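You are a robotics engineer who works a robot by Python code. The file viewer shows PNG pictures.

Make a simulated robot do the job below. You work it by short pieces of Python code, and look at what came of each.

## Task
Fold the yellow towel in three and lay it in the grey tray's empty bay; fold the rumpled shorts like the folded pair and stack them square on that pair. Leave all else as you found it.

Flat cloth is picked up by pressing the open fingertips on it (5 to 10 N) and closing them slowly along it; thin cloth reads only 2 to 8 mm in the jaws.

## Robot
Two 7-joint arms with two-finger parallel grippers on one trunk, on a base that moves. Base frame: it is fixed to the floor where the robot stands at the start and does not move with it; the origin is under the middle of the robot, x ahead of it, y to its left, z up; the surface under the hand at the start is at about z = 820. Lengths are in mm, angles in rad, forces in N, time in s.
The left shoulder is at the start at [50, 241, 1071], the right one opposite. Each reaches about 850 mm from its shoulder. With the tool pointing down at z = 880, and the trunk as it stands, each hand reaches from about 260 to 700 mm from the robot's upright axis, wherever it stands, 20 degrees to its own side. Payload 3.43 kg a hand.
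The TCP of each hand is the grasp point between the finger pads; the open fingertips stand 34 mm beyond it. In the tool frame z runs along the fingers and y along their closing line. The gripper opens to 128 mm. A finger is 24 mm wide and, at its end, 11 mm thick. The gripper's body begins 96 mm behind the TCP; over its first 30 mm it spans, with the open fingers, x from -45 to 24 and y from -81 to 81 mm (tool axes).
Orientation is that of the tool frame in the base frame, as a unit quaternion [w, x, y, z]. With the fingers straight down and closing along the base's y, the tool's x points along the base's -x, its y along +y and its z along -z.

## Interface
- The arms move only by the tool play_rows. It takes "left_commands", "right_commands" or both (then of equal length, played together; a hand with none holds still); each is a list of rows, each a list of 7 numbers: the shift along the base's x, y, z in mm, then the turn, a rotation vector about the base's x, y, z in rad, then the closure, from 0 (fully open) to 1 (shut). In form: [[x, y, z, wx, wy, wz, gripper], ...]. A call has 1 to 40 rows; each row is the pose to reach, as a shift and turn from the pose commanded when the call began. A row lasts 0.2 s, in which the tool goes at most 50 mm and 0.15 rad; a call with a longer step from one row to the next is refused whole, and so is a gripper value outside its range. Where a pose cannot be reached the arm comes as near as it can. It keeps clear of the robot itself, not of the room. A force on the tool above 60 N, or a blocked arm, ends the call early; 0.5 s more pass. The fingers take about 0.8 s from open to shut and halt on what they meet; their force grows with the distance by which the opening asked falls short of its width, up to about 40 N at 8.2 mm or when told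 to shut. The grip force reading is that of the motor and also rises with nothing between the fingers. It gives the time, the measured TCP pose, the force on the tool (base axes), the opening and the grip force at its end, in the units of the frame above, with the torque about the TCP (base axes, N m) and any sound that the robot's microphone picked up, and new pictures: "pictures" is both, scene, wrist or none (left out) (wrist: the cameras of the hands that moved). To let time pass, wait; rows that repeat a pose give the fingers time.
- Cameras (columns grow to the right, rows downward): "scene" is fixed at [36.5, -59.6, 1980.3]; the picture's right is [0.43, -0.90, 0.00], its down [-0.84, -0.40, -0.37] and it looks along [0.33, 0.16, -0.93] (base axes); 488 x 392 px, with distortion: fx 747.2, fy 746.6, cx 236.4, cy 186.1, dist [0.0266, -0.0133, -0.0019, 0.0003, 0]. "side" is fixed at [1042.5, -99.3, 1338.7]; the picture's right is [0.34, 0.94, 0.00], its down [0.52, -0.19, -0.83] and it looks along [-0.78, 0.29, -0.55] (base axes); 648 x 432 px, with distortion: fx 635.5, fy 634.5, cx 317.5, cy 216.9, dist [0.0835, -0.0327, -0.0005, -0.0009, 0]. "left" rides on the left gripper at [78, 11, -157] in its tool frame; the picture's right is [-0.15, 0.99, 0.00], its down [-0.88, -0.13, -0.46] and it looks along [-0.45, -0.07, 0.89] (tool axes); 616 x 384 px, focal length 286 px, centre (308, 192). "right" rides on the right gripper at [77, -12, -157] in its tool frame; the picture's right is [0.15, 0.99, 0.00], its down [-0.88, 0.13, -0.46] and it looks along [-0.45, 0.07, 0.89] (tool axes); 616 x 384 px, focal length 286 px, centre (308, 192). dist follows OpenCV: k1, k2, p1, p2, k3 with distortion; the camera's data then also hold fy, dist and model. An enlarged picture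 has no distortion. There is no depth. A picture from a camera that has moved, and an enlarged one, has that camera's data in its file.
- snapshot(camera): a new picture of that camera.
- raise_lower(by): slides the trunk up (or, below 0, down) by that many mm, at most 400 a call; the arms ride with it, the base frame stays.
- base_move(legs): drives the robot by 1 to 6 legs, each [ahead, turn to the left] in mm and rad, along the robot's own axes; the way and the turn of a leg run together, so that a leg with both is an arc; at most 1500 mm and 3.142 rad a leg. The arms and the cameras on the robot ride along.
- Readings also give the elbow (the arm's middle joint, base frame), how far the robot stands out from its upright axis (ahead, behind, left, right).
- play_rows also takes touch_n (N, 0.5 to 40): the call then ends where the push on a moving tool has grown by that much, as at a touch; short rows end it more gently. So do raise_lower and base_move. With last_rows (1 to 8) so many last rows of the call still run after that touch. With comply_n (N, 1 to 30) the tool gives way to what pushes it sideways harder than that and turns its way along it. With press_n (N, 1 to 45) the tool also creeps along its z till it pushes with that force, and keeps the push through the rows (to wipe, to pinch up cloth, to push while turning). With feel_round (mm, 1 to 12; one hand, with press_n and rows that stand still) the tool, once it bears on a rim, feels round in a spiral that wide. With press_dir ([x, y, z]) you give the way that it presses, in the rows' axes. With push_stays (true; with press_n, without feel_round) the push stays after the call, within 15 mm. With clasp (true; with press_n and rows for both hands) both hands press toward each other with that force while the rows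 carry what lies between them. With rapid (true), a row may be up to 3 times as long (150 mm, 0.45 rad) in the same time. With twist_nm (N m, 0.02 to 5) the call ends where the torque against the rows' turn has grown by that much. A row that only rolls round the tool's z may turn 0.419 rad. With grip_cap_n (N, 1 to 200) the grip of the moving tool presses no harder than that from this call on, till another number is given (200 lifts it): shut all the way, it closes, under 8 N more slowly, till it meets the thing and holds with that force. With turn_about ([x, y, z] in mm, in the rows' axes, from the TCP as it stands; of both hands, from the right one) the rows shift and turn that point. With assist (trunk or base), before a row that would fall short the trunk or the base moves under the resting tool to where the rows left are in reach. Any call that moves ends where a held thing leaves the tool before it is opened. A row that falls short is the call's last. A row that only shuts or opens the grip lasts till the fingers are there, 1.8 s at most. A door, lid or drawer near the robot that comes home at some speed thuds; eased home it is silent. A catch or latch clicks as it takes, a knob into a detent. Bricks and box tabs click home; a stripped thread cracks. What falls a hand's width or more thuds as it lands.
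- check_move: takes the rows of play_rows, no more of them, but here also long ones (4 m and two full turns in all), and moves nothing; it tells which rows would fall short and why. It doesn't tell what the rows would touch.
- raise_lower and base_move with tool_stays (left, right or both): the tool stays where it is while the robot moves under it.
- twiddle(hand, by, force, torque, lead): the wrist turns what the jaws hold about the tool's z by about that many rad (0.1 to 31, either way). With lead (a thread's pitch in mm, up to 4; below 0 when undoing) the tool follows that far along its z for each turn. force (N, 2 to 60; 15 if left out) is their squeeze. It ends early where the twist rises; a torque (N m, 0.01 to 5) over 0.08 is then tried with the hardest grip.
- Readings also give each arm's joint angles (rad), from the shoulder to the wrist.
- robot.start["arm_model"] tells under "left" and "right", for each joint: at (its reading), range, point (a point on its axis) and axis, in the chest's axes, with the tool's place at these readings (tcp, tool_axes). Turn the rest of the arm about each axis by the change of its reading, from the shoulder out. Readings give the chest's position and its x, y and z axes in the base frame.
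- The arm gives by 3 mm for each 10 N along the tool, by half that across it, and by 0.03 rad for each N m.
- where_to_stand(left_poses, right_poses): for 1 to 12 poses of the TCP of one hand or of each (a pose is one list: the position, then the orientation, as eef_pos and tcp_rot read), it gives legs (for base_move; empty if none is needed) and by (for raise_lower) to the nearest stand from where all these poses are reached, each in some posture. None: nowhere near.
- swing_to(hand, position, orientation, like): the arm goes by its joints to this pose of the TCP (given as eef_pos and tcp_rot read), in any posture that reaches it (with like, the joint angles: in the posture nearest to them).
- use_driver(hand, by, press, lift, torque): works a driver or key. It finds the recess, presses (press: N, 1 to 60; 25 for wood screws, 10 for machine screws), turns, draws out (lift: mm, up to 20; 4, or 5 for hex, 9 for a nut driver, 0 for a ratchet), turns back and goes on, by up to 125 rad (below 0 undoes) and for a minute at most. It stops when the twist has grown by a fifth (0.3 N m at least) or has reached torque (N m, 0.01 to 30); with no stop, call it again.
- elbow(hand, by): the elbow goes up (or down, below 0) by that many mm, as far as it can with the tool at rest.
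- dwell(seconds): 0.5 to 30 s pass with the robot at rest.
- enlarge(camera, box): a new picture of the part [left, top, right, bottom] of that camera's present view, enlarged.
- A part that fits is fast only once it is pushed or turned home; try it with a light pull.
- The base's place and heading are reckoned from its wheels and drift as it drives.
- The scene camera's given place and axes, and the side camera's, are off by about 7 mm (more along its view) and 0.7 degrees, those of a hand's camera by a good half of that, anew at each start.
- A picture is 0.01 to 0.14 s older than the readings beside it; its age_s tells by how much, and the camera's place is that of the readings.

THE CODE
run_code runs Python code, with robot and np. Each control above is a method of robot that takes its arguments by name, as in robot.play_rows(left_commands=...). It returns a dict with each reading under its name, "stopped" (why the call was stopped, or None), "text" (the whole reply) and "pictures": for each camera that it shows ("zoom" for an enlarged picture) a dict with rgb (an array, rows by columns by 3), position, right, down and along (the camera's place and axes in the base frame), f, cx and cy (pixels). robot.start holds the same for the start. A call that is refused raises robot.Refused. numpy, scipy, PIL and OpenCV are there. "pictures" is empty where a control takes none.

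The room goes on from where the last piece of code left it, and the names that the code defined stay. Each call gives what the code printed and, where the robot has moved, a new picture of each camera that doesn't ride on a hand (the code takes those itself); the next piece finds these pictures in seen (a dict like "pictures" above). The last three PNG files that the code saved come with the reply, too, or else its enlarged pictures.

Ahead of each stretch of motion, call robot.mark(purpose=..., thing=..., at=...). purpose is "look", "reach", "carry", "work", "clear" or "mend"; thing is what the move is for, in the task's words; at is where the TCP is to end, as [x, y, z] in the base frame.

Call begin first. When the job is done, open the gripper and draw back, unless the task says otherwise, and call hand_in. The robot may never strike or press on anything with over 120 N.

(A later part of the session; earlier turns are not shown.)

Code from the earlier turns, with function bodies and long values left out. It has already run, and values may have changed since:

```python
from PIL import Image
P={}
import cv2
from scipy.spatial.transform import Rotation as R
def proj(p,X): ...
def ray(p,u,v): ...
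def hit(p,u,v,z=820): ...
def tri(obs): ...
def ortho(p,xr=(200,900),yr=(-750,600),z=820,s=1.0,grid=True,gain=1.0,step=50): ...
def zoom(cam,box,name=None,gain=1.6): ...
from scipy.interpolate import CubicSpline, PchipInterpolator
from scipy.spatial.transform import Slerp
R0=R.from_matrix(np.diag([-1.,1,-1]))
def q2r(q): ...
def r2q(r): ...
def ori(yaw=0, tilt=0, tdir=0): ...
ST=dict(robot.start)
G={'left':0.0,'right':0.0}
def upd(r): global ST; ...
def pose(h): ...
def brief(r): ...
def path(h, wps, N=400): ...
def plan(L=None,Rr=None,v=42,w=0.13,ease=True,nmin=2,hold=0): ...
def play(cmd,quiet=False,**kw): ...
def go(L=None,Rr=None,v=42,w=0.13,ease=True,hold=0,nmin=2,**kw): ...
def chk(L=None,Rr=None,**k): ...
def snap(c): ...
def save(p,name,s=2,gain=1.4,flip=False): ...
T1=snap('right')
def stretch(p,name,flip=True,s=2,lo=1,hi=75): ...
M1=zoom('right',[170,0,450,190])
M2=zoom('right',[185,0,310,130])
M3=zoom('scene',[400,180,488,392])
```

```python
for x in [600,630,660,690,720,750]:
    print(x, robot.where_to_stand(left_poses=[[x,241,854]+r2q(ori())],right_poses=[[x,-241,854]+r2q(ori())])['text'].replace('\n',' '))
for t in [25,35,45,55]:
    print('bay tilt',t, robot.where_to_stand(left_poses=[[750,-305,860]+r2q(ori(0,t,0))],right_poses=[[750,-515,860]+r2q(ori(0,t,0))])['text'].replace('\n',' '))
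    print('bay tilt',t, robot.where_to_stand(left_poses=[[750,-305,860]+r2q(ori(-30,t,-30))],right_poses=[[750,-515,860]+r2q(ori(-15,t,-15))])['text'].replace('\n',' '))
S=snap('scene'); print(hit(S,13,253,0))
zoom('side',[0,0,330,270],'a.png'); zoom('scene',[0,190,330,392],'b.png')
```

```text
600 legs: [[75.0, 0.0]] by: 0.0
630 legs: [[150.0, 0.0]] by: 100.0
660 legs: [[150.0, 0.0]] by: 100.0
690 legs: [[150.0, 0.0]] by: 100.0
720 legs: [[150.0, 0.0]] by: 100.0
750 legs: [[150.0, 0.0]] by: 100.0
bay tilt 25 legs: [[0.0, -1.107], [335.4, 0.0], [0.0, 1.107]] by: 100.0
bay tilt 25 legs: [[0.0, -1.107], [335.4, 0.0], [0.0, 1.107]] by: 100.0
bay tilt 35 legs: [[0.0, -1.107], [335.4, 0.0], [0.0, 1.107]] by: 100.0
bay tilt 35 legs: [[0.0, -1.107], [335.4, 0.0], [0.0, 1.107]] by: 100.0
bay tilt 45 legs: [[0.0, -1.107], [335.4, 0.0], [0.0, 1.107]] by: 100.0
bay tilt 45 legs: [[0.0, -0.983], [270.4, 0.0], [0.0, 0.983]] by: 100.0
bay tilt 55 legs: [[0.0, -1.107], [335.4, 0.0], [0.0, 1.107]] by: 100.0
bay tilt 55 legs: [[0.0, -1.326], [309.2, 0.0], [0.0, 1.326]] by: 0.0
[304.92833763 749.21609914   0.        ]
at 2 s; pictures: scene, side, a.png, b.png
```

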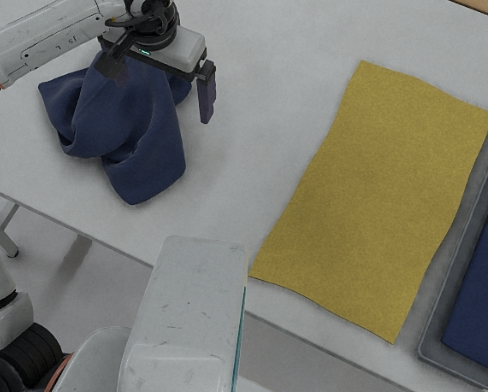

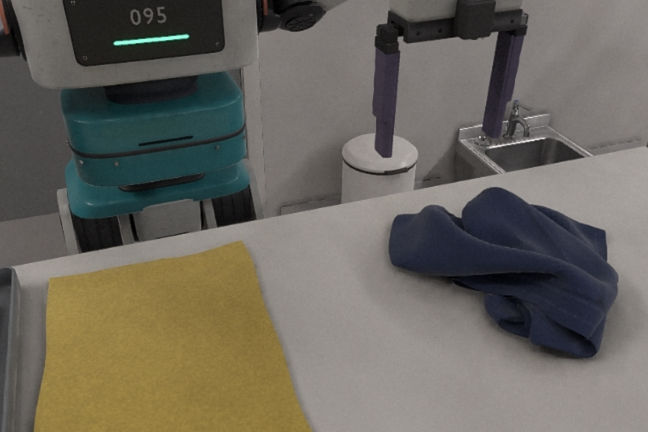

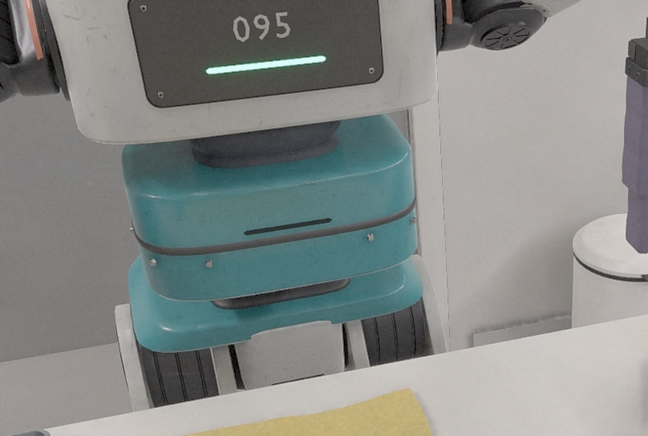

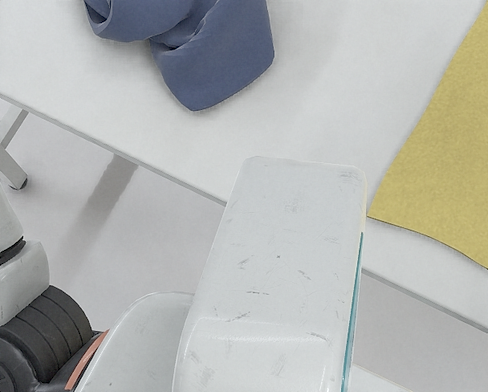

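```python
from scipy.optimize import least_squares
AM=robot.start['arm_model']
def fk(h,q):
    m=AM[h]; Rm=np.eye(3); t=np.zeros(3); pts=[]
    for i in range(7):
        p=np.array(m['point'][i]); a=np.array(m['axis'][i]); a=a/np.linalg.norm(a)
        pts.append(Rm@p+t)
        Ri=R.from_rotvec(a*(q[i]-m['at'][i])).as_matrix()
        t=t+Rm@(p-Ri@p); Rm=Rm@Ri
    return Rm@np.array(m['tcp'])+t, Rm@np.array(m['tool_axes']).T, np.array(pts)
print(fk('right',ST['right_joint angles'])[0]+ST['chest position'], ST['right_eef_pos'])
def ik(h,pos,rot,base=(0,0,0),cz=1071,q0=None,marg=0.05):
    Rb=R.from_euler('z',base[2],degrees=True)
    p=Rb.inv().apply(np.array(pos,float)-[base[0],base[1],cz]); Rt=(Rb.inv()*rot).as_matrix()
    rg=np.array(AM[h]['range']); q0=np.array(q0 if q0 is not None else AM[h]['at']); lo,hi=rg[:,0]+marg,rg[:,1]-marg
    lo[3]=0.25
    q0=np.clip(q0,lo+1e-3,hi-1e-3)
    def f(q):
        a,b,_=fk(h,q); return np.r_[a-p,200*R.from_matrix(b@Rt.T).as_rotvec(),0.5*(q-q0)]
    s=least_squares(f,q0,bounds=(lo,hi),max_nfev=80)
    e=f(s.x); el=Rb.apply(fk(h,s.x)[2][3])+[base[0],base[1],cz]
    return round(float(np.linalg.norm(e[:3])),1),round(float(np.linalg.norm(e[3:6])/200),3),np.round(s.x,2),np.round(el)
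for base in [(75,0,-22),(75,-100,-15),(75,-150,-10),(75,-200,0)]:
    print(base)
    for y,t in [(0,35),(-20,35),(-30,40)]:
        print('  L',y,t,ik('left',(750+34*0-34*np.sin(np.radians(t)),-300,858),ori(y,t,y),base))
        print('  R',y,t,ik('right',(750-34*np.sin(np.radians(t)),-470,858),ori(y,t,y),base))
for base in [(75,0,0),(75,-100,0),(75,-150,-10)]:
    print(base)
    for t in [0,10,20]:
        print('  farL',t,ik('left',(766-34*np.sin(np.radians(t)),10,854),ori(0,t,0),base))
        print('  farR',t,ik('right',(766-34*np.sin(np.radians(t)),-175,854),ori(0,t,0),base))
    print('  nearL',ik('left',(347,25,854),ori(0,0,0),base)); print('  nearR',ik('right',(347,-160,854),ori(0,0,0),base))
```

```text
[ 449.75967994 -380.07467946 1150.66577156] [449.6, -380.3, 1150.3]
(75, 0, -22)
  L 0 35 (12.5, 0.068, array([ 1.53, -0.35, -1.57,  0.36, -2.16,  1.21, -1.95]), array([ 428.,  -18., 1058.]))
  R 0 35 (13.5, 0.114, array([ 1.6 ,  0.34, -1.78,  0.78, -1.57,  0.79, -2.95]), array([ 275., -434., 1075.]))
  L -20 35 (0.0, 0.0, array([ 1.68, -0.31, -2.22,  0.45, -1.37,  0.95, -2.26]), array([ 440.,   -4., 1092.]))
  R -20 35 (0.0, 0.0, array([ 1.61,  0.16, -1.87,  0.51, -1.51,  0.89, -2.77]), array([ 306., -387., 1077.]))
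  L -30 40 (0.0, 0.0, array([ 1.75, -0.14, -2.17,  0.8 , -1.57,  0.78, -2.17]), array([ 470.,   37., 1115.]))
  R -30 40 (0.0, 0.0, array([ 1.65,  0.2 , -1.97,  0.7 , -1.72,  0.84, -2.31]), array([ 300., -397., 1087.]))
(75, -100, -15)
  L 0 35 (0.0, 0.0, array([ 1.77, -0.27, -2.23,  0.7 , -1.49,  1.07, -1.84]), array([ 441.,  -51., 1118.]))
  R 0 35 (0.0, 0.0, array([ 1.66,  0.47, -1.82,  1.04, -1.62,  0.85, -2.75]), array([ 305., -537., 1091.]))
  L -20 35 (0.0, 0.0, array([ 1.81, -0.08, -2.14,  0.95, -1.57,  0.88, -2.08]), array([4.660e+02, 1.000e+00, 1.132e+03]))
  R -20 35 (0.0, 0.0, array([ 1.71,  0.37, -1.93,  1.05, -1.78,  0.95, -2.22]), array([ 321., -512., 1105.]))
  L -30 40 (0.0, 0.0, array([ 1.79,  0.04, -2.08,  1.13, -1.76,  0.76, -2.1 ]), array([ 479.,   37., 1130.]))
  R -30 40 (0.0, 0.0, array([ 1.72,  0.34, -1.97,  1.11, -1.97,  1.  , -1.88]), array([ 326., -504., 1107.]))
(75, -150, -10)
  L 0 35 (0.0, 0.0, array([ 1.81, -0.22, -2.2 ,  0.85, -1.54,  1.03, -1.82]), array([ 440.,  -55., 1131.]))
  R 0 35 (0.0, 0.0, array([ 1.7 ,  0.56, -1.86,  1.25, -1.75,  0.87, -2.5 ]), array([ 324., -590., 1100.]))
  L -20 35 (0.0, 0.0, array([ 1.82, -0.05, -2.11,  1.04, -1.6 ,  0.86, -2.11]), array([ 458.,   -5., 1136.]))
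  R -20 35 (0.0, 0.0, array([ 1.74,  0.45, -1.93,  1.23, -1.88,  1.02, -2.03]), array([ 343., -561., 1111.]))
  L -30 40 (0.0, 0.0, array([ 1.79,  0.08, -2.06,  1.19, -1.78,  0.74, -2.15]), array([ 467.,   31., 1130.]))
  R -30 40 (0.0, 0.0, array([ 1.74,  0.4 , -1.97,  1.27, -2.04,  1.1 , -1.72]), array([ 350., -549., 1112.]))
(75, -200, 0)
  L 0 35 (0.0, 0.0, array([ 1.79, -0.33, -2.17,  0.76, -1.51,  0.99, -1.96]), array([ 409.,  -75., 1122.]))
  R 0 35 (0.0, 0.0, array([ 1.74,  0.78, -1.89,  1.51, -1.91,  0.95, -2.25]), array([ 357., -645., 1105.]))
  L -20 35 (0.0, 0.0, array([ 1.79, -0.16, -2.09,  0.94, -1.51,  0.81, -2.29]), array([ 423.,  -26., 1128.]))
  R -20 35 (0.0, 0.0, array([ 1.77,  0.65, -1.93,  1.47, -2.  ,  1.13, -1.82]), array([ 379., -614., 1114.]))
  L -30 40 (0.0, 0.0, array([ 1.78, -0.04, -2.05,  1.09, -1.65,  0.68, -2.35]), array([ 429.,   10., 1125.]))
  R -30 40 (0.0, 0.0, array([ 1.76,  0.59, -1.96,  1.49, -2.11,  1.24, -1.55]), array([ 389., -598., 1114.]))
(75, 0, 0)
  farL 0 (30.2, 0.176, array([ 1.67, -0.24, -2.15,  0.25, -0.99,  1.35, -2.69]), array([ 421.,  150., 1089.]))
  farR 0 (14.4, 0.085, array([ 1.63,  0.02, -1.84,  0.25, -1.31,  1.48, -2.92]), array([ 435., -227., 1085.]))
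  farL 10 (11.8, 0.068, array([ 1.66, -0.27, -2.13,  0.25, -1.07,  1.3 , -2.65]), array([ 419.,  143., 1087.]))
  farR 10 (0.0, 0.0, array([ 1.67,  0.15, -1.83,  0.55, -1.38,  1.36, -2.75]), array([ 434., -269., 1095.]))
  farL 20 (0.0, 0.0, array([ 1.74, -0.15, -2.11,  0.59, -1.23,  1.14, -2.43]), array([ 426.,  177., 1112.]))
  farR 20 (0.0, 0.0, array([ 1.72,  0.36, -1.86,  1.01, -1.55,  1.17, -2.46]), array([ 420., -332., 1109.]))
  nearL (0.0, 0.0, array([ 2.14,  0.21, -1.96,  2.21, -1.22,  1.06, -1.35]), array([ 387.,  288., 1230.]))
  nearR (1.6, 0.009, array([ 1.79,  0.84, -1.71,  2.46, -1.45,  1.48, -1.53]), array([ 343., -458., 1117.]))
(75, -100, 0)
  farL 0 (18.6, 0.109, array([ 1.66, -0.1 , -2.12,  0.25, -1.02,  1.42, -2.83]), array([ 431.,   94., 1089.]))
  farR 0 (21.9, 0.129, array([ 1.63, -0.14, -1.84,  0.25, -1.3 ,  1.43, -2.76]), array([ 429., -280., 1084.]))
  farL 10 (0.0, 0.0, array([ 1.67, -0.08, -2.07,  0.32, -1.12,  1.35, -2.78]), array([ 432.,   99., 1093.]))
  farR 10 (2.9, 0.017, array([ 1.63, -0.15, -1.84,  0.25, -1.35,  1.38, -2.74]), array([ 428., -274., 1084.]))
  farL 20 (0.0, 0.0, array([ 1.81,  0.16, -2.1 ,  0.92, -1.31,  1.07, -2.41]), array([ 427.,  172., 1134.]))
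  farR 20 (0.0, 0.0, array([ 1.7 ,  0.1 , -1.87,  0.84, -1.52,  1.19, -2.38]), array([ 433., -353., 1106.]))
  nearL (0.0, 0.0, array([ 2.14,  0.6 , -2.04,  2.43, -1.33,  1.15, -1.48]), array([ 353.,  302., 1207.]))
  nearR (0.0, 0.0, array([ 1.86,  0.42, -1.74,  2.3 , -1.41,  1.36, -1.3 ]), array([ 406., -449., 1150.]))
(75, -150, -10)
  farL 0 (0.0, 0.0, array([ 1.71,  0.25, -2.08,  0.44, -1.09,  1.5 , -2.83]), array([ 475.,   85., 1103.]))
  farR 0 (46.6, 0.266, array([ 1.59, -0.35, -1.57,  0.26, -1.58,  1.32, -2.71]), array([ 384., -322., 1076.]))
  farL 10 (0.0, 0.0, array([ 1.84,  0.47, -2.13,  0.98, -1.22,  1.22, -2.55]), array([ 460.,  154., 1138.]))
  farR 10 (28.5, 0.16, array([ 1.58, -0.35, -1.57,  0.3 , -1.65,  1.27, -2.66]), array([ 384., -322., 1074.]))
  farL 20 (0.0, 0.0, array([ 1.92,  0.59, -2.17,  1.29, -1.44,  1.04, -2.31]), array([ 445.,  190., 1151.]))
  farR 20 (10.8, 0.06, array([ 1.57, -0.35, -1.57,  0.36, -1.76,  1.21, -2.58]), array([ 384., -322., 1071.]))
  nearL (21.8, 0.126, array([ 2.51,  0.8 , -2.52,  2.46, -1.15,  1.07, -1.76]), array([ 347.,  265., 1242.]))
  nearR (0.0, 0.0, array([ 1.85,  0.08, -1.71,  2.03, -1.37,  1.34, -1.4 ]), array([ 376., -452., 1154.]))
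at 2 s; pictures: none, as the robot has not moved
```

```python
def tip2tcp(tip,rot): return np.array(tip,float)-34*rot.apply([0,0,1])
oL=ori(90,6,-90); oR=ori(-90,6,90)
def W(tip,rot,g=None): return (tip2tcp(tip,rot),rot,g)
def gw(w): return 1-w/128.
chk(L=[W((355,42,880),oL,gw(32)),W((355,42,820),oL)],Rr=[W((355,-172,880),oR,gw(32)),W((355,-172,820),oR)])
chk(L=[W((355,42,880),oL,gw(32)),W((355,42,820),oL),W((345,42,1070),oL),W((450,42,830),oL)],Rr=[W((355,-172,880),oR,gw(32)),W((355,-172,820),oR),W((345,-172,1070),oR),W((450,-172,830),oR)])
chk(L=[W((355,42,880),oL,gw(32)),W((620,30,820),oL)],Rr=[W((355,-172,880),oR,gw(32)),W((620,-185,820),oR)])
def ymask(p):
    hsv=cv2.cvtColor(p['rgb'],cv2.COLOR_RGB2HSV)
    return ((hsv[...,0]>18)&(hsv[...,0]<32)&(hsv[...,1]>90)&(hsv[...,2]>50)).astype(np.uint8)
def outline(p,m,z):
    cs,_=cv2.findContours(m,cv2.RETR_EXTERNAL,cv2.CHAIN_APPROX_NONE); c=max(cs,key=cv2.contourArea)[:,0,:]
    return np.array([hit(p,u,v,z) for u,v in c])
def corners(o):
    c=o.mean(0); out={}
    for n,d in dict(NL=(-1,1),NR=(-1,-1),FL=(1,1),FR=(1,-1)).items():
        out[n]=np.round(o[np.argmax(o[:,0]*d[0]+o[:,1]*d[1])][:2],1).tolist()
    return out
for n,p in [('scene',S),('side',snap('side')),('r0',P['right']),('l0',P['left']),('T1',T1)]:
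    print(n,corners(outline(p,ymask(p),822)))
```

```text
16 rows: every row is in reach
39 rows: every row is in reach
25 rows: every row is in reach
scene {'NL': [324.0, 55.4], 'NR': [320.8, -187.3], 'FL': [765.7, 42.2], 'FR': [766.2, -192.1]}
side {'NL': [334.5, 47.7], 'NR': [329.0, -197.7], 'FL': [663.7, 33.1], 'FR': [568.7, -215.8]}
r0 {'NL': [337.7, 60.9], 'NR': [332.0, -187.1], 'FL': [634.9, 40.0], 'FR': [634.6, -205.7]}
l0 {'NL': [333.0, 60.0], 'NR': [335.1, -72.7], 'FL': [564.6, 47.3], 'FR': [728.6, -207.8]}
T1 {'NL': [339.7, 31.2], 'NR': [339.6, -188.3], 'FL': [743.1, 43.5], 'FR': [775.3, -205.2]}
at 2 s; pictures: scene, side
```

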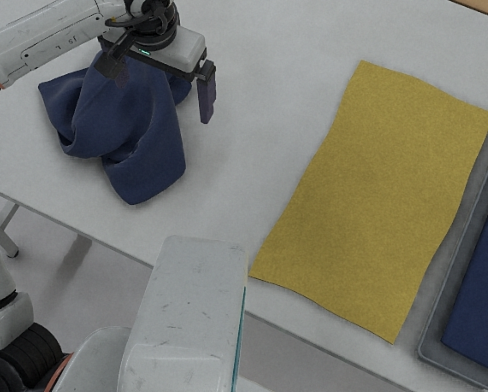

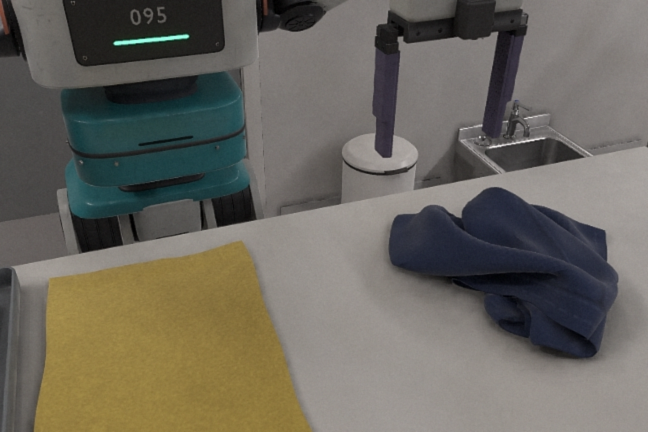

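```python
robot.mark(purpose='reach',thing='yellow towel, near corners',at=[356,-64,884])
r=go(L=[W((375,70,930),ori(70,5,-90),gw(50)),W((356,40,848),oL,gw(34))],Rr=[W((372,-205,940),ori(-70,5,90),gw(50)),W((353,-168,848),oR,gw(34))])
pl=snap('left');pr=snap('right')
a=ortho(pl,xr=(280,440),yr=(-40,120),z=822,s=4,step=20);b=ortho(pr,xr=(280,440),yr=(-250,-90),z=822,s=4,step=20)
def hcat(ims,name):
    Wd=sum(i.width for i in ims);H=max(i.height for i in ims);o=Image.new('RGB',(Wd,H));x=0
    for i in ims:o.paste(i,(x,0));x+=i.width
    o.save(name)
hcat([a,b],'a.png'); hcat([Image.fromarray(pl['rgb']),Image.fromarray(pr['rgb'])],'b.png')
```

```text
t 5.8 stopped None
  left [355.6, 43.7, 881.4] [0.038, 0.706, -0.706, 0.038] F [1.0, -0.3, -0.9] w 33.1 g 0.1 el [265.0, 299.0, 1287.0]
  right [352.6, -171.0, 881.7] [-0.036, 0.704, 0.708, 0.035] F [-0.3, 0.9, -0.4] w 35.3 g 0.0 el [231.0, -456.0, 1203.0]
  base [2.9, 1.1, 0.001] chest [-0.0, -0.0, 1070.9] out [420.0, 280.0, 360.0, 530.0]
at 6 s; pictures: scene, side, a.png, b.png
```

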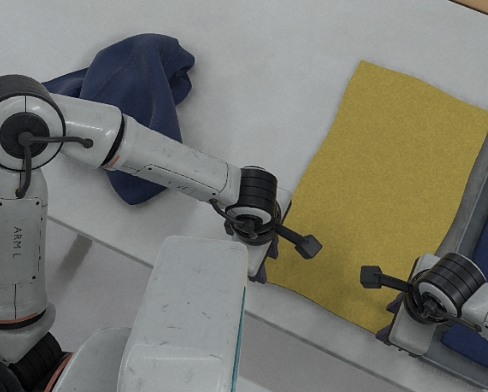

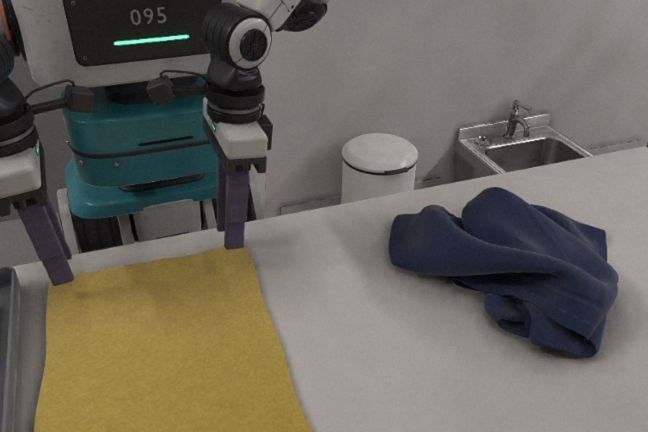

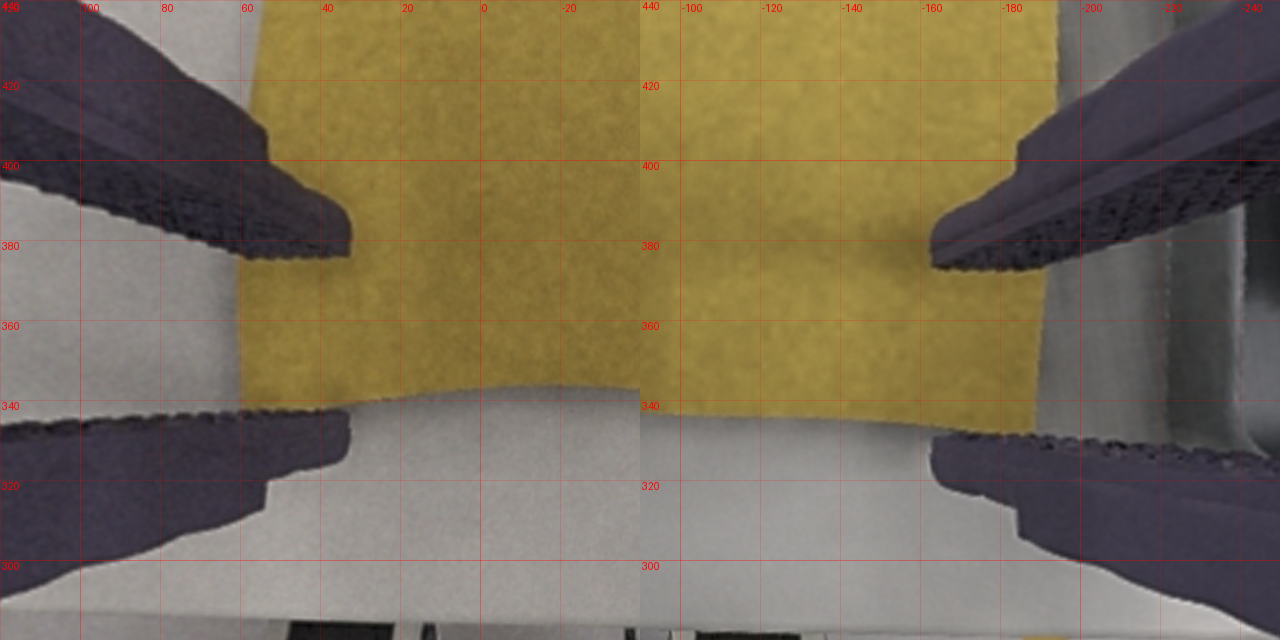

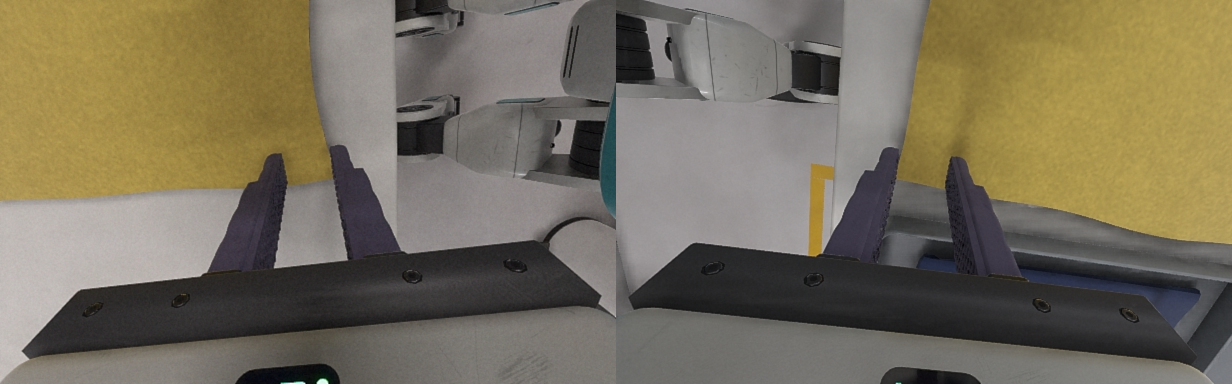

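```python
def tip(h):
    p,r=pose(h); return p+34*r.apply([0,0,1])
def still(hands,n,g=None): return {h+'_commands':[[0,0,0,0,0,0,G[h] if g is None else g]]*n for h in hands}
robot.mark(purpose='reach',thing='yellow towel, near corners',at=[358,-64,856])
r=go(L=[W((360,41,829),oL)],Rr=[W((356,-169,829),oR)],quiet=True)
r=play(still(['left','right'],5),press_n=7,press_dir=[0,0,-1])
print(r['text']); print(tip('left'),tip('right'))
```

```text
t 7.8 stopped None
  left [360.5, 44.0, 858.6] [0.036, 0.706, -0.706, 0.036] F [-1.0, 1.9, 6.7] w 33.1 g 0.1 el [277.0, 290.0, 1278.0]
  right [356.8, -172.3, 857.9] [-0.033, 0.708, 0.705, 0.037] F [0.5, -0.1, 7.6] w 32.7 g 0.6 el [240.0, -454.0, 1194.0]
  base [2.9, 1.1, 0.001] chest [-0.4, 0.1, 1071.0] out [430.0, 280.0, 360.0, 520.0]
time_s: 7.8
left_eef_pos: [360.5, 44.0, 858.6]
left_tcp_rot: [0.036, 0.706, -0.706, 0.036]
left_ft_force: [-1.0, 1.9, 6.7]
left_mean force: [-0.91, 1.57, 3.76]
left_wrist_torque: [-0.18, -0.19, 0.06]
left_grip_width: 33.1
left_grasp_force: 0.1
left_joint angles: [2.354, 0.204, -2.323, 2.026, -0.894, 0.773, -0.323]
left_elbow: [277.0, 290.0, 1278.0]
right_eef_pos: [356.8, -172.3, 857.9]
right_tcp_rot: [-0.033, 0.708, 0.705, 0.037]
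right_ft_force: [0.5, -0.1, 7.6]
right_mean force: [-0.21, 0.09, 3.18]
right_wrist_torque: [-0.27, -0.35, 0.15]
right_grip_width: 32.7
right_grasp_force: 0.6
right_joint angles: [2.197, 0.808, -2.206, 2.21, -1.276, 1.114, -0.365]
right_elbow: [240.0, -454.0, 1194.0]
left joints allow a turn about the tool's z of: [2.967, -3.665]
right joints allow a turn about the tool's z of: [3.491, -2.618]
trunk travel left (down, up): [-242.0, 159.0]
robot x, y, heading: [2.9, 1.1, 0.001]
stands out: [430.0, 280.0, 360.0, 520.0]
chest position: [-0.4, 0.1, 1071.0]
chest axes: [[1.0, 0.0, 0.0006], [0.0, 1.0, -0.0002], [-0.0006, 0.0002, 1.0]]
[360.5         40.54157028 824.77635052] [ 356.99915923 -168.93997794  824.06701924]
at 8 s; pictures: scene, side
```

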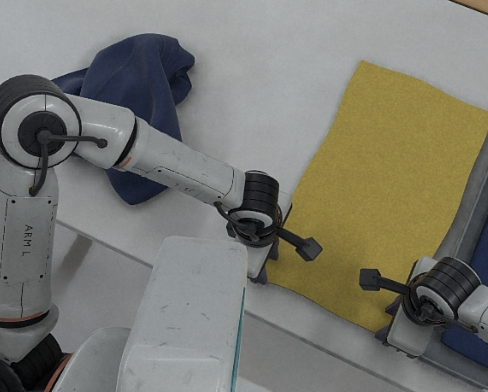

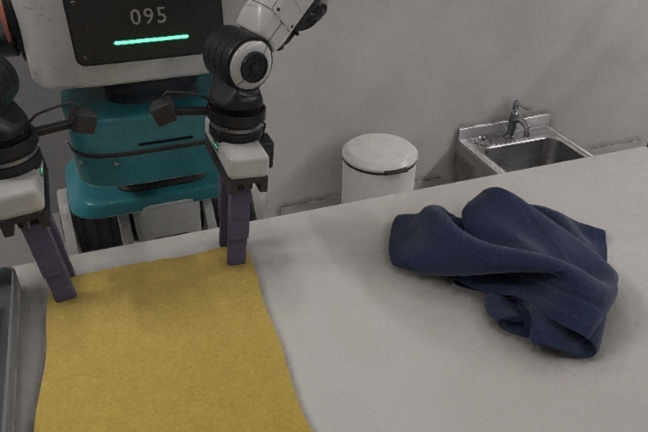

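```python
def closerows(hands,w0,step=5.5,shift=None,hold=2):
    n=int(np.ceil(w0/step)); out={}
    for h in hands:
        s=np.zeros(3) if shift is None else np.array(shift.get(h,(0,0,0)),float)
        rows=[list(s*(i/n))+[0,0,0,gw(w0*(1-i/n))] for i in range(1,n+1)]
        out[h+'_commands']=rows+[rows[-1]]*hold
    return out
robot.mark(purpose='work',thing='yellow towel, pinch near hem',at=[358,-64,858])
r=play(closerows(['left','right'],33),press_n=7,press_dir=[0,0,-1])
def wz(name='a.png',box=(220,90,400,230),hands=('left','right'),gain=1.4):
    ims=[]
    for h in hands:
        p=robot.enlarge(camera=h,box=list(box))['pictures']['zoom']; ims.append(Image.fromarray((255*(p['rgb']/255.)**(1/gain)).astype(np.uint8)))
    hcat(ims,name)
wz()
zoom('side',[20,200,290,340],'b.png',1.3)
```

```text
t 15.6 stopped None
  left [360.3, 43.6, 859.1] [-0.038, -0.705, 0.707, -0.037] F [-0.2, -3.1, 6.9] w 8.4 g 15.6 el [277.0, 292.0, 1276.0]
  right [357.2, -172.0, 858.0] [-0.037, 0.706, 0.706, 0.041] F [0.0, 3.1, 8.8] w 3.0 g 40.2 el [239.0, -456.0, 1191.0]
  base [2.9, 1.1, 0.001] chest [-0.7, 0.2, 1070.9] out [430.0, 280.0, 360.0, 530.0]
at 16 s; pictures: scene, side, a.png, b.png
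```

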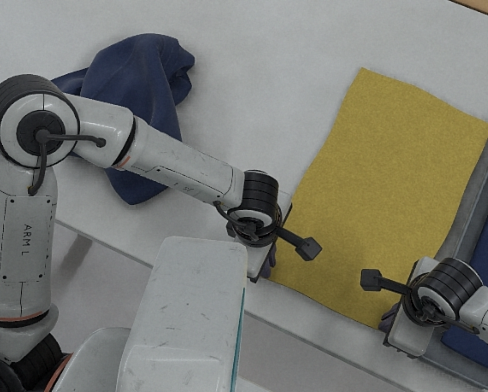

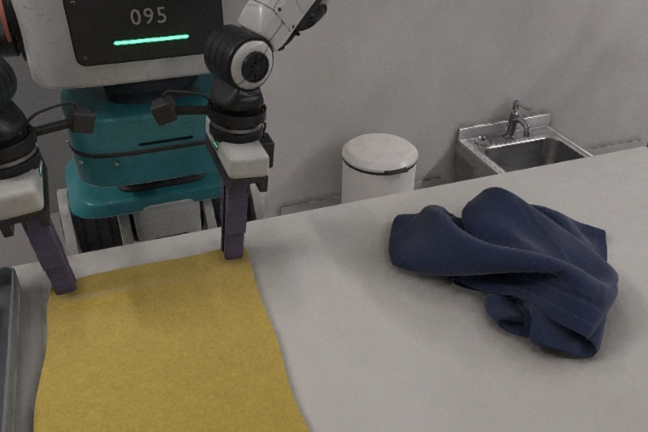

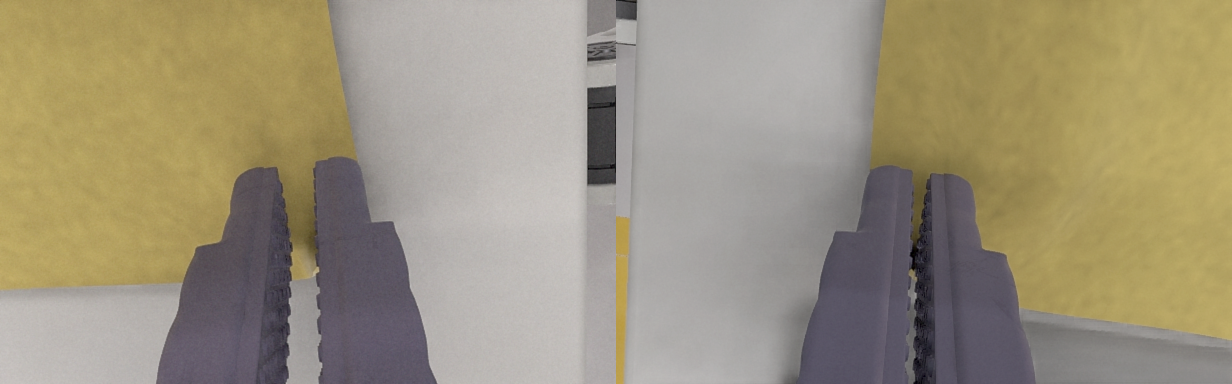

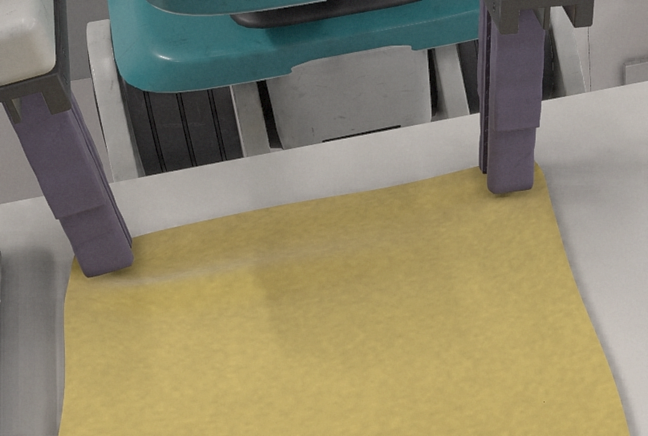

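```python
print(r['text'])
r=upd(robot.dwell(seconds=0.5)); brief(r)
wz('a.png',(270,130,370,200))
zoom('side',[195,215,285,285],'b.png',1.3)
zoom('side',[25,250,115,320],'c.png',1.3)
```

```text
time_s: 15.6
left_eef_pos: [360.3, 43.6, 859.1]
left_tcp_rot: [-0.038, -0.705, 0.707, -0.037]
left_ft_force: [-0.2, -3.1, 6.9]
left_mean force: [-0.28, -2.77, 7.06]
left_wrist_torque: [0.25, 0.26, 0.01]
left_grip_width: 8.4
left_grasp_force: 15.6
left_joint angles: [2.351, 0.211, -2.32, 2.026, -0.895, 0.775, -0.328]
left_elbow: [277.0, 292.0, 1276.0]
right_eef_pos: [357.2, -172.0, 858.0]
right_tcp_rot: [-0.037, 0.706, 0.706, 0.041]
right_ft_force: [0.0, 3.1, 8.8]
right_mean force: [0.23, 2.78, 6.89]
right_wrist_torque: [-0.3, -0.24, 0.02]
right_grip_width: 3.0
right_grasp_force: 40.2
right_joint angles: [2.19, 0.819, -2.201, 2.208, -1.278, 1.114, -0.374]
right_elbow: [239.0, -456.0, 1191.0]
left joints allow a turn about the tool's z of: [2.967, -3.665]
right joints allow a turn about the tool's z of: [3.491, -2.618]
trunk travel left (down, up): [-242.0, 159.0]
robot x, y, heading: [2.9, 1.1, 0.001]
stands out: [430.0, 280.0, 360.0, 530.0]
chest position: [-0.7, 0.2, 1070.9]
chest axes: [[1.0, 0.0, 0.0009], [0.0, 1.0, -0.0002], [-0.0009, 0.0002, 1.0]]
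t 16.1 stopped None
  left [360.3, 43.6, 859.0] [-0.038, -0.705, 0.707, -0.037] F [-0.3, -3.0, 7.3] w 8.4 g 16.0 el [277.0, 292.0, 1276.0]
  right [357.2, -172.0, 858.1] [-0.037, 0.706, 0.706, 0.041] F [0.2, 3.3, 8.0] w 3.0 g 40.1 el [239.0, -456.0, 1191.0]
  base [2.9, 1.1, 0.001] chest [-0.7, 0.2, 1070.9] out [430.0, 280.0, 360.0, 530.0]
at 16 s; pictures: scene, side, a.png, b.png, c.png
```

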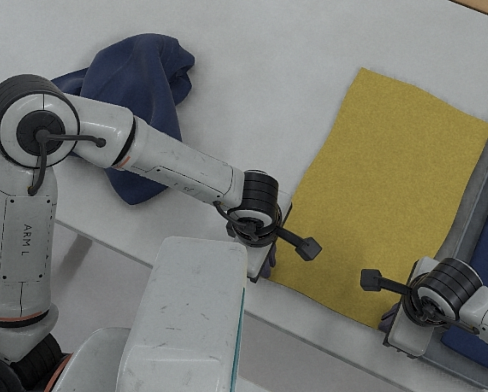

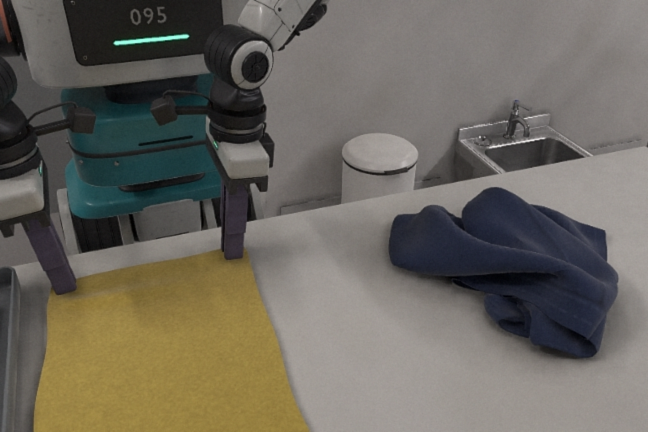

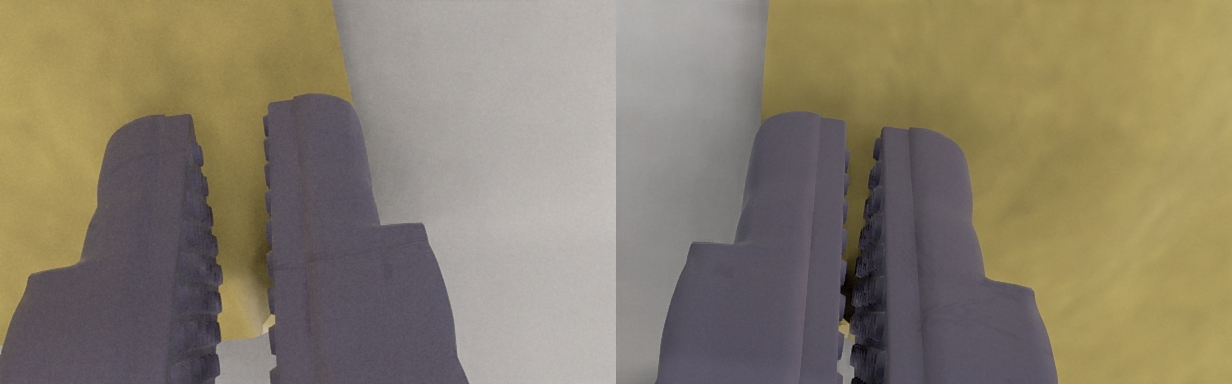

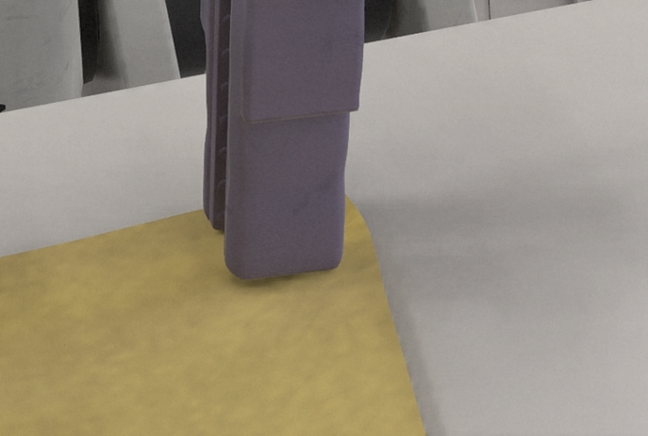

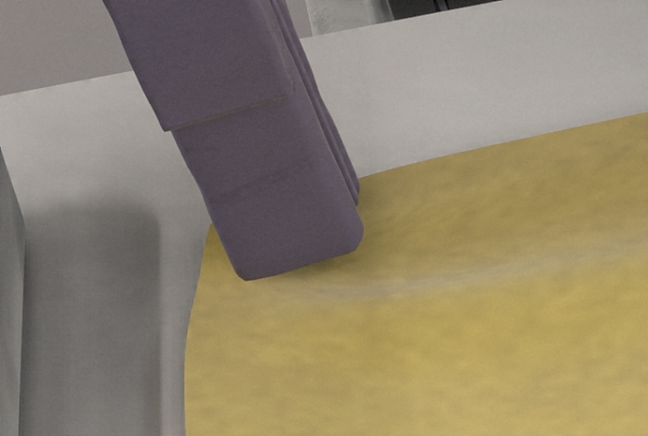

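```python
robot.mark(purpose='work',thing='yellow towel, first fold',at=[356,-64,905])
r=go(L=[W((358,40.5,870),oL,1)],Rr=[W((355,-169,870),oR,1)],v=15)
wz('a.png',(200,60,440,230))
zoom('side',[0,170,300,370],'b.png',1.3)
```

```text
t 17.6 stopped None
  left [358.6, 44.8, 902.2] [-0.039, -0.705, 0.707, -0.036] F [-1.7, -2.5, -0.5] w 3.0 g 39.9 el [261.0, 310.0, 1289.0]
  right [354.4, -173.0, 900.3] [-0.039, 0.707, 0.705, 0.036] F [-0.1, 1.8, -0.2] w 3.0 g 40.0 el [226.0, -461.0, 1203.0]
  base [2.9, 1.1, 0.001] chest [0.0, 0.0, 1070.8] out [420.0, 280.0, 380.0, 530.0]
at 18 s; pictures: scene, side, a.png, b.png
```

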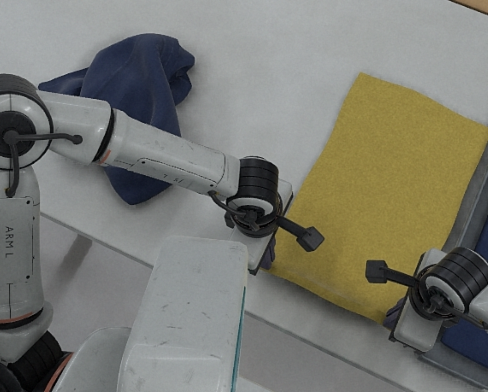

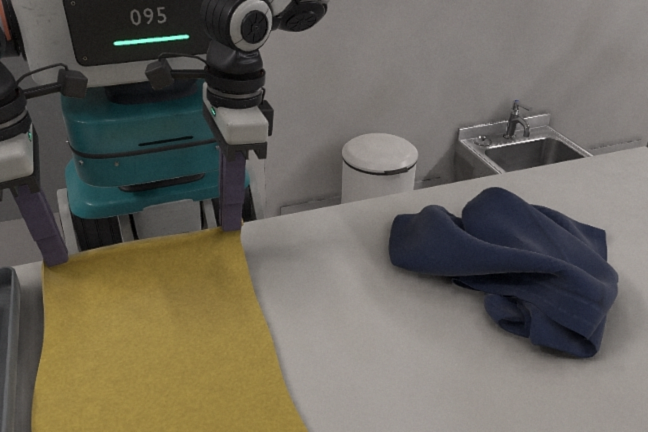

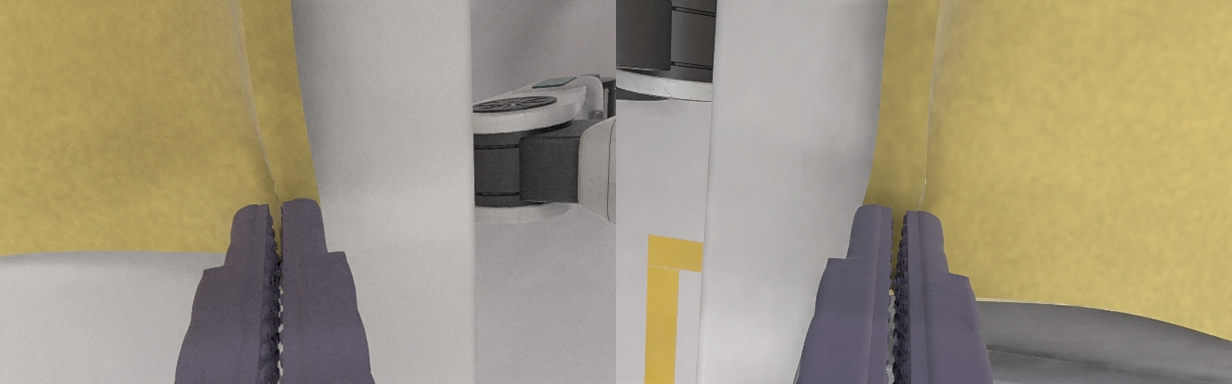

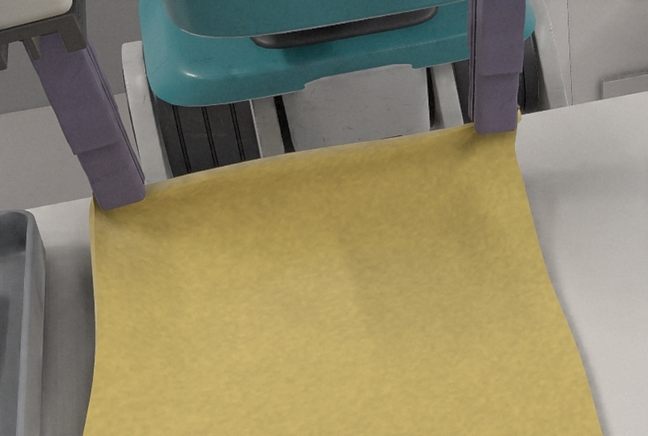

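```python
robot.mark(purpose='work',thing='yellow towel, first fold',at=[345,-64,1070])
r=go(L=[W((345,39.5,1035),oL,1)],Rr=[W((343,-168,1035),oR,1)],v=30)
S=snap('scene');Sd=snap('side')
def adj(p,d):
    q=dict(p); q['position']=p['position']+np.array(d,float); return q
SC=(11,2,0); SD=(3,10,0)
hcat([ortho(adj(S,SC),xr=(250,800),yr=(-280,150),z=823,s=1.5),ortho(adj(Sd,SD),xr=(250,800),yr=(-280,150),z=823,s=1.5)],'a.png')
print(corners(outline(adj(S,SC),ymask(S),823)))
```

```text
t 19.7 stopped None
  left [344.4, 43.2, 1068.6] [-0.036, -0.706, 0.706, -0.036] F [-2.5, -0.2, 0.9] w 3.0 g 40.0 el [204.0, 332.0, 1324.0]
  right [343.3, -171.7, 1068.6] [-0.036, 0.707, 0.705, 0.034] F [0.4, 0.7, -1.4] w 3.0 g 39.7 el [187.0, -448.0, 1257.0]
  base [2.9, 1.1, 0.001] chest [0.0, 0.0, 1070.5] out [410.0, 280.0, 400.0, 520.0]
{'NL': [390.7, 63.9], 'NR': [398.1, -176.2], 'FL': [635.3, 31.4], 'FR': [627.6, -210.6]}
at 20 s; pictures: scene, side, a.png
```

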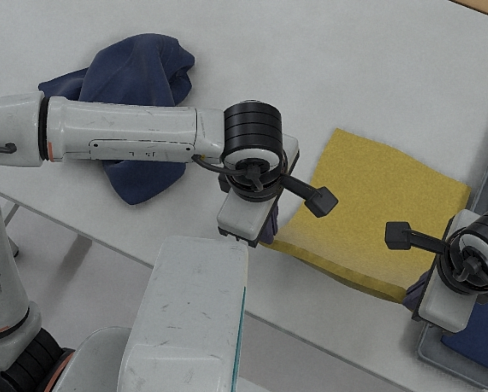

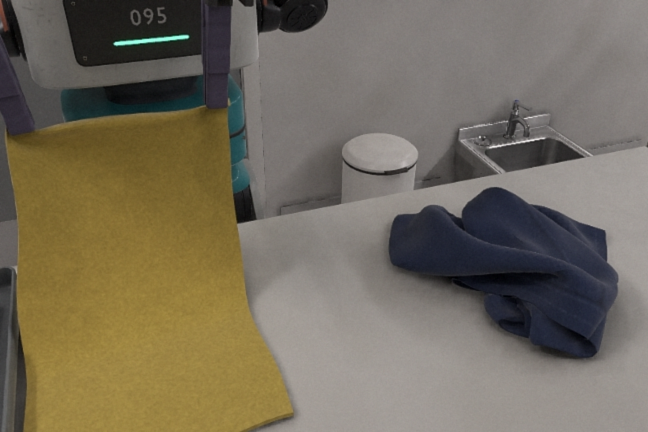

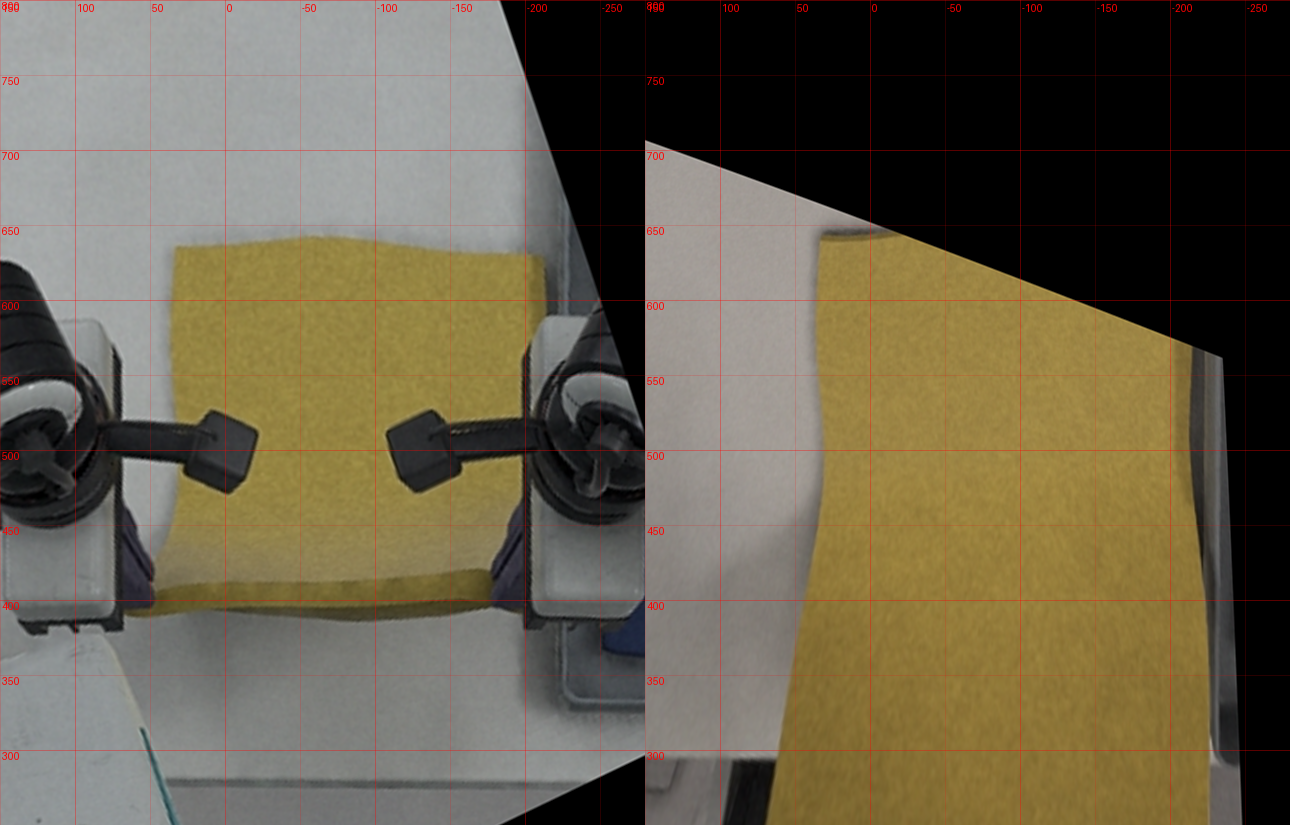

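```python
def lean(rot,t,d):
    a=np.radians(d); return R.from_rotvec(np.array([np.sin(a),-np.cos(a),0])*np.radians(t))*rot
yaw=R.from_euler('z',-2,degrees=True)
Lw=[W((350,26,968),lean(yaw*oL,8,180)),W((388,21,907),lean(yaw*oL,22,180)),W((425,19.5,862),lean(yaw*oL,32,180)),W((445,19,842),lean(yaw*oL,35,180))]
Rw=[W((344,-181.5,968),lean(yaw*oR,8,180)),W((380,-186.5,907),lean(yaw*oR,22,180)),W((417,-188,862),lean(yaw*oR,32,180)),W((437,-188.5,842),lean(yaw*oR,35,180))]
c=plan(Lw,Rw,v=22); t=robot.check_move(**c)['text']; print(t)
if 'every row is in reach' in t:
    robot.mark(purpose='work',thing='yellow towel, first fold',at=[460,-85,870])
    r=play(c)
    S=snap('scene');Sd=snap('side')
    hcat([ortho(adj(S,SC),xr=(250,700),yr=(-280,150),z=825,s=1.5),ortho(adj(Sd,SD),xr=(250,700),yr=(-280,150),z=825,s=1.5)],'a.png')
    hcat([Image.fromarray(snap('left')['rgb']),Image.fromarray(snap('right')['rgb'])],'b.png')
    zoom('side',[0,200,320,420],'c.png',1.3)
```

```text
every row is in reach
t 23.0 stopped None
  left [464.6, 22.3, 869.2] [0.248, 0.676, -0.673, -0.171] F [-1.9, -5.1, 1.5] w 2.7 g 39.8 el [355.0, 213.0, 1124.0]
  right [456.0, -192.3, 869.5] [-0.242, 0.697, 0.652, -0.177] F [-1.3, 1.4, 0.6] w 3.0 g 39.9 el [331.0, -357.0, 1134.0]
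  base [2.9, 1.1, 0.001] chest [0.0, 0.0, 1071.1] out [660.0, 280.0, 300.0, 430.0]
at 26 s; pictures: scene, side, a.png, b.png, c.png
```

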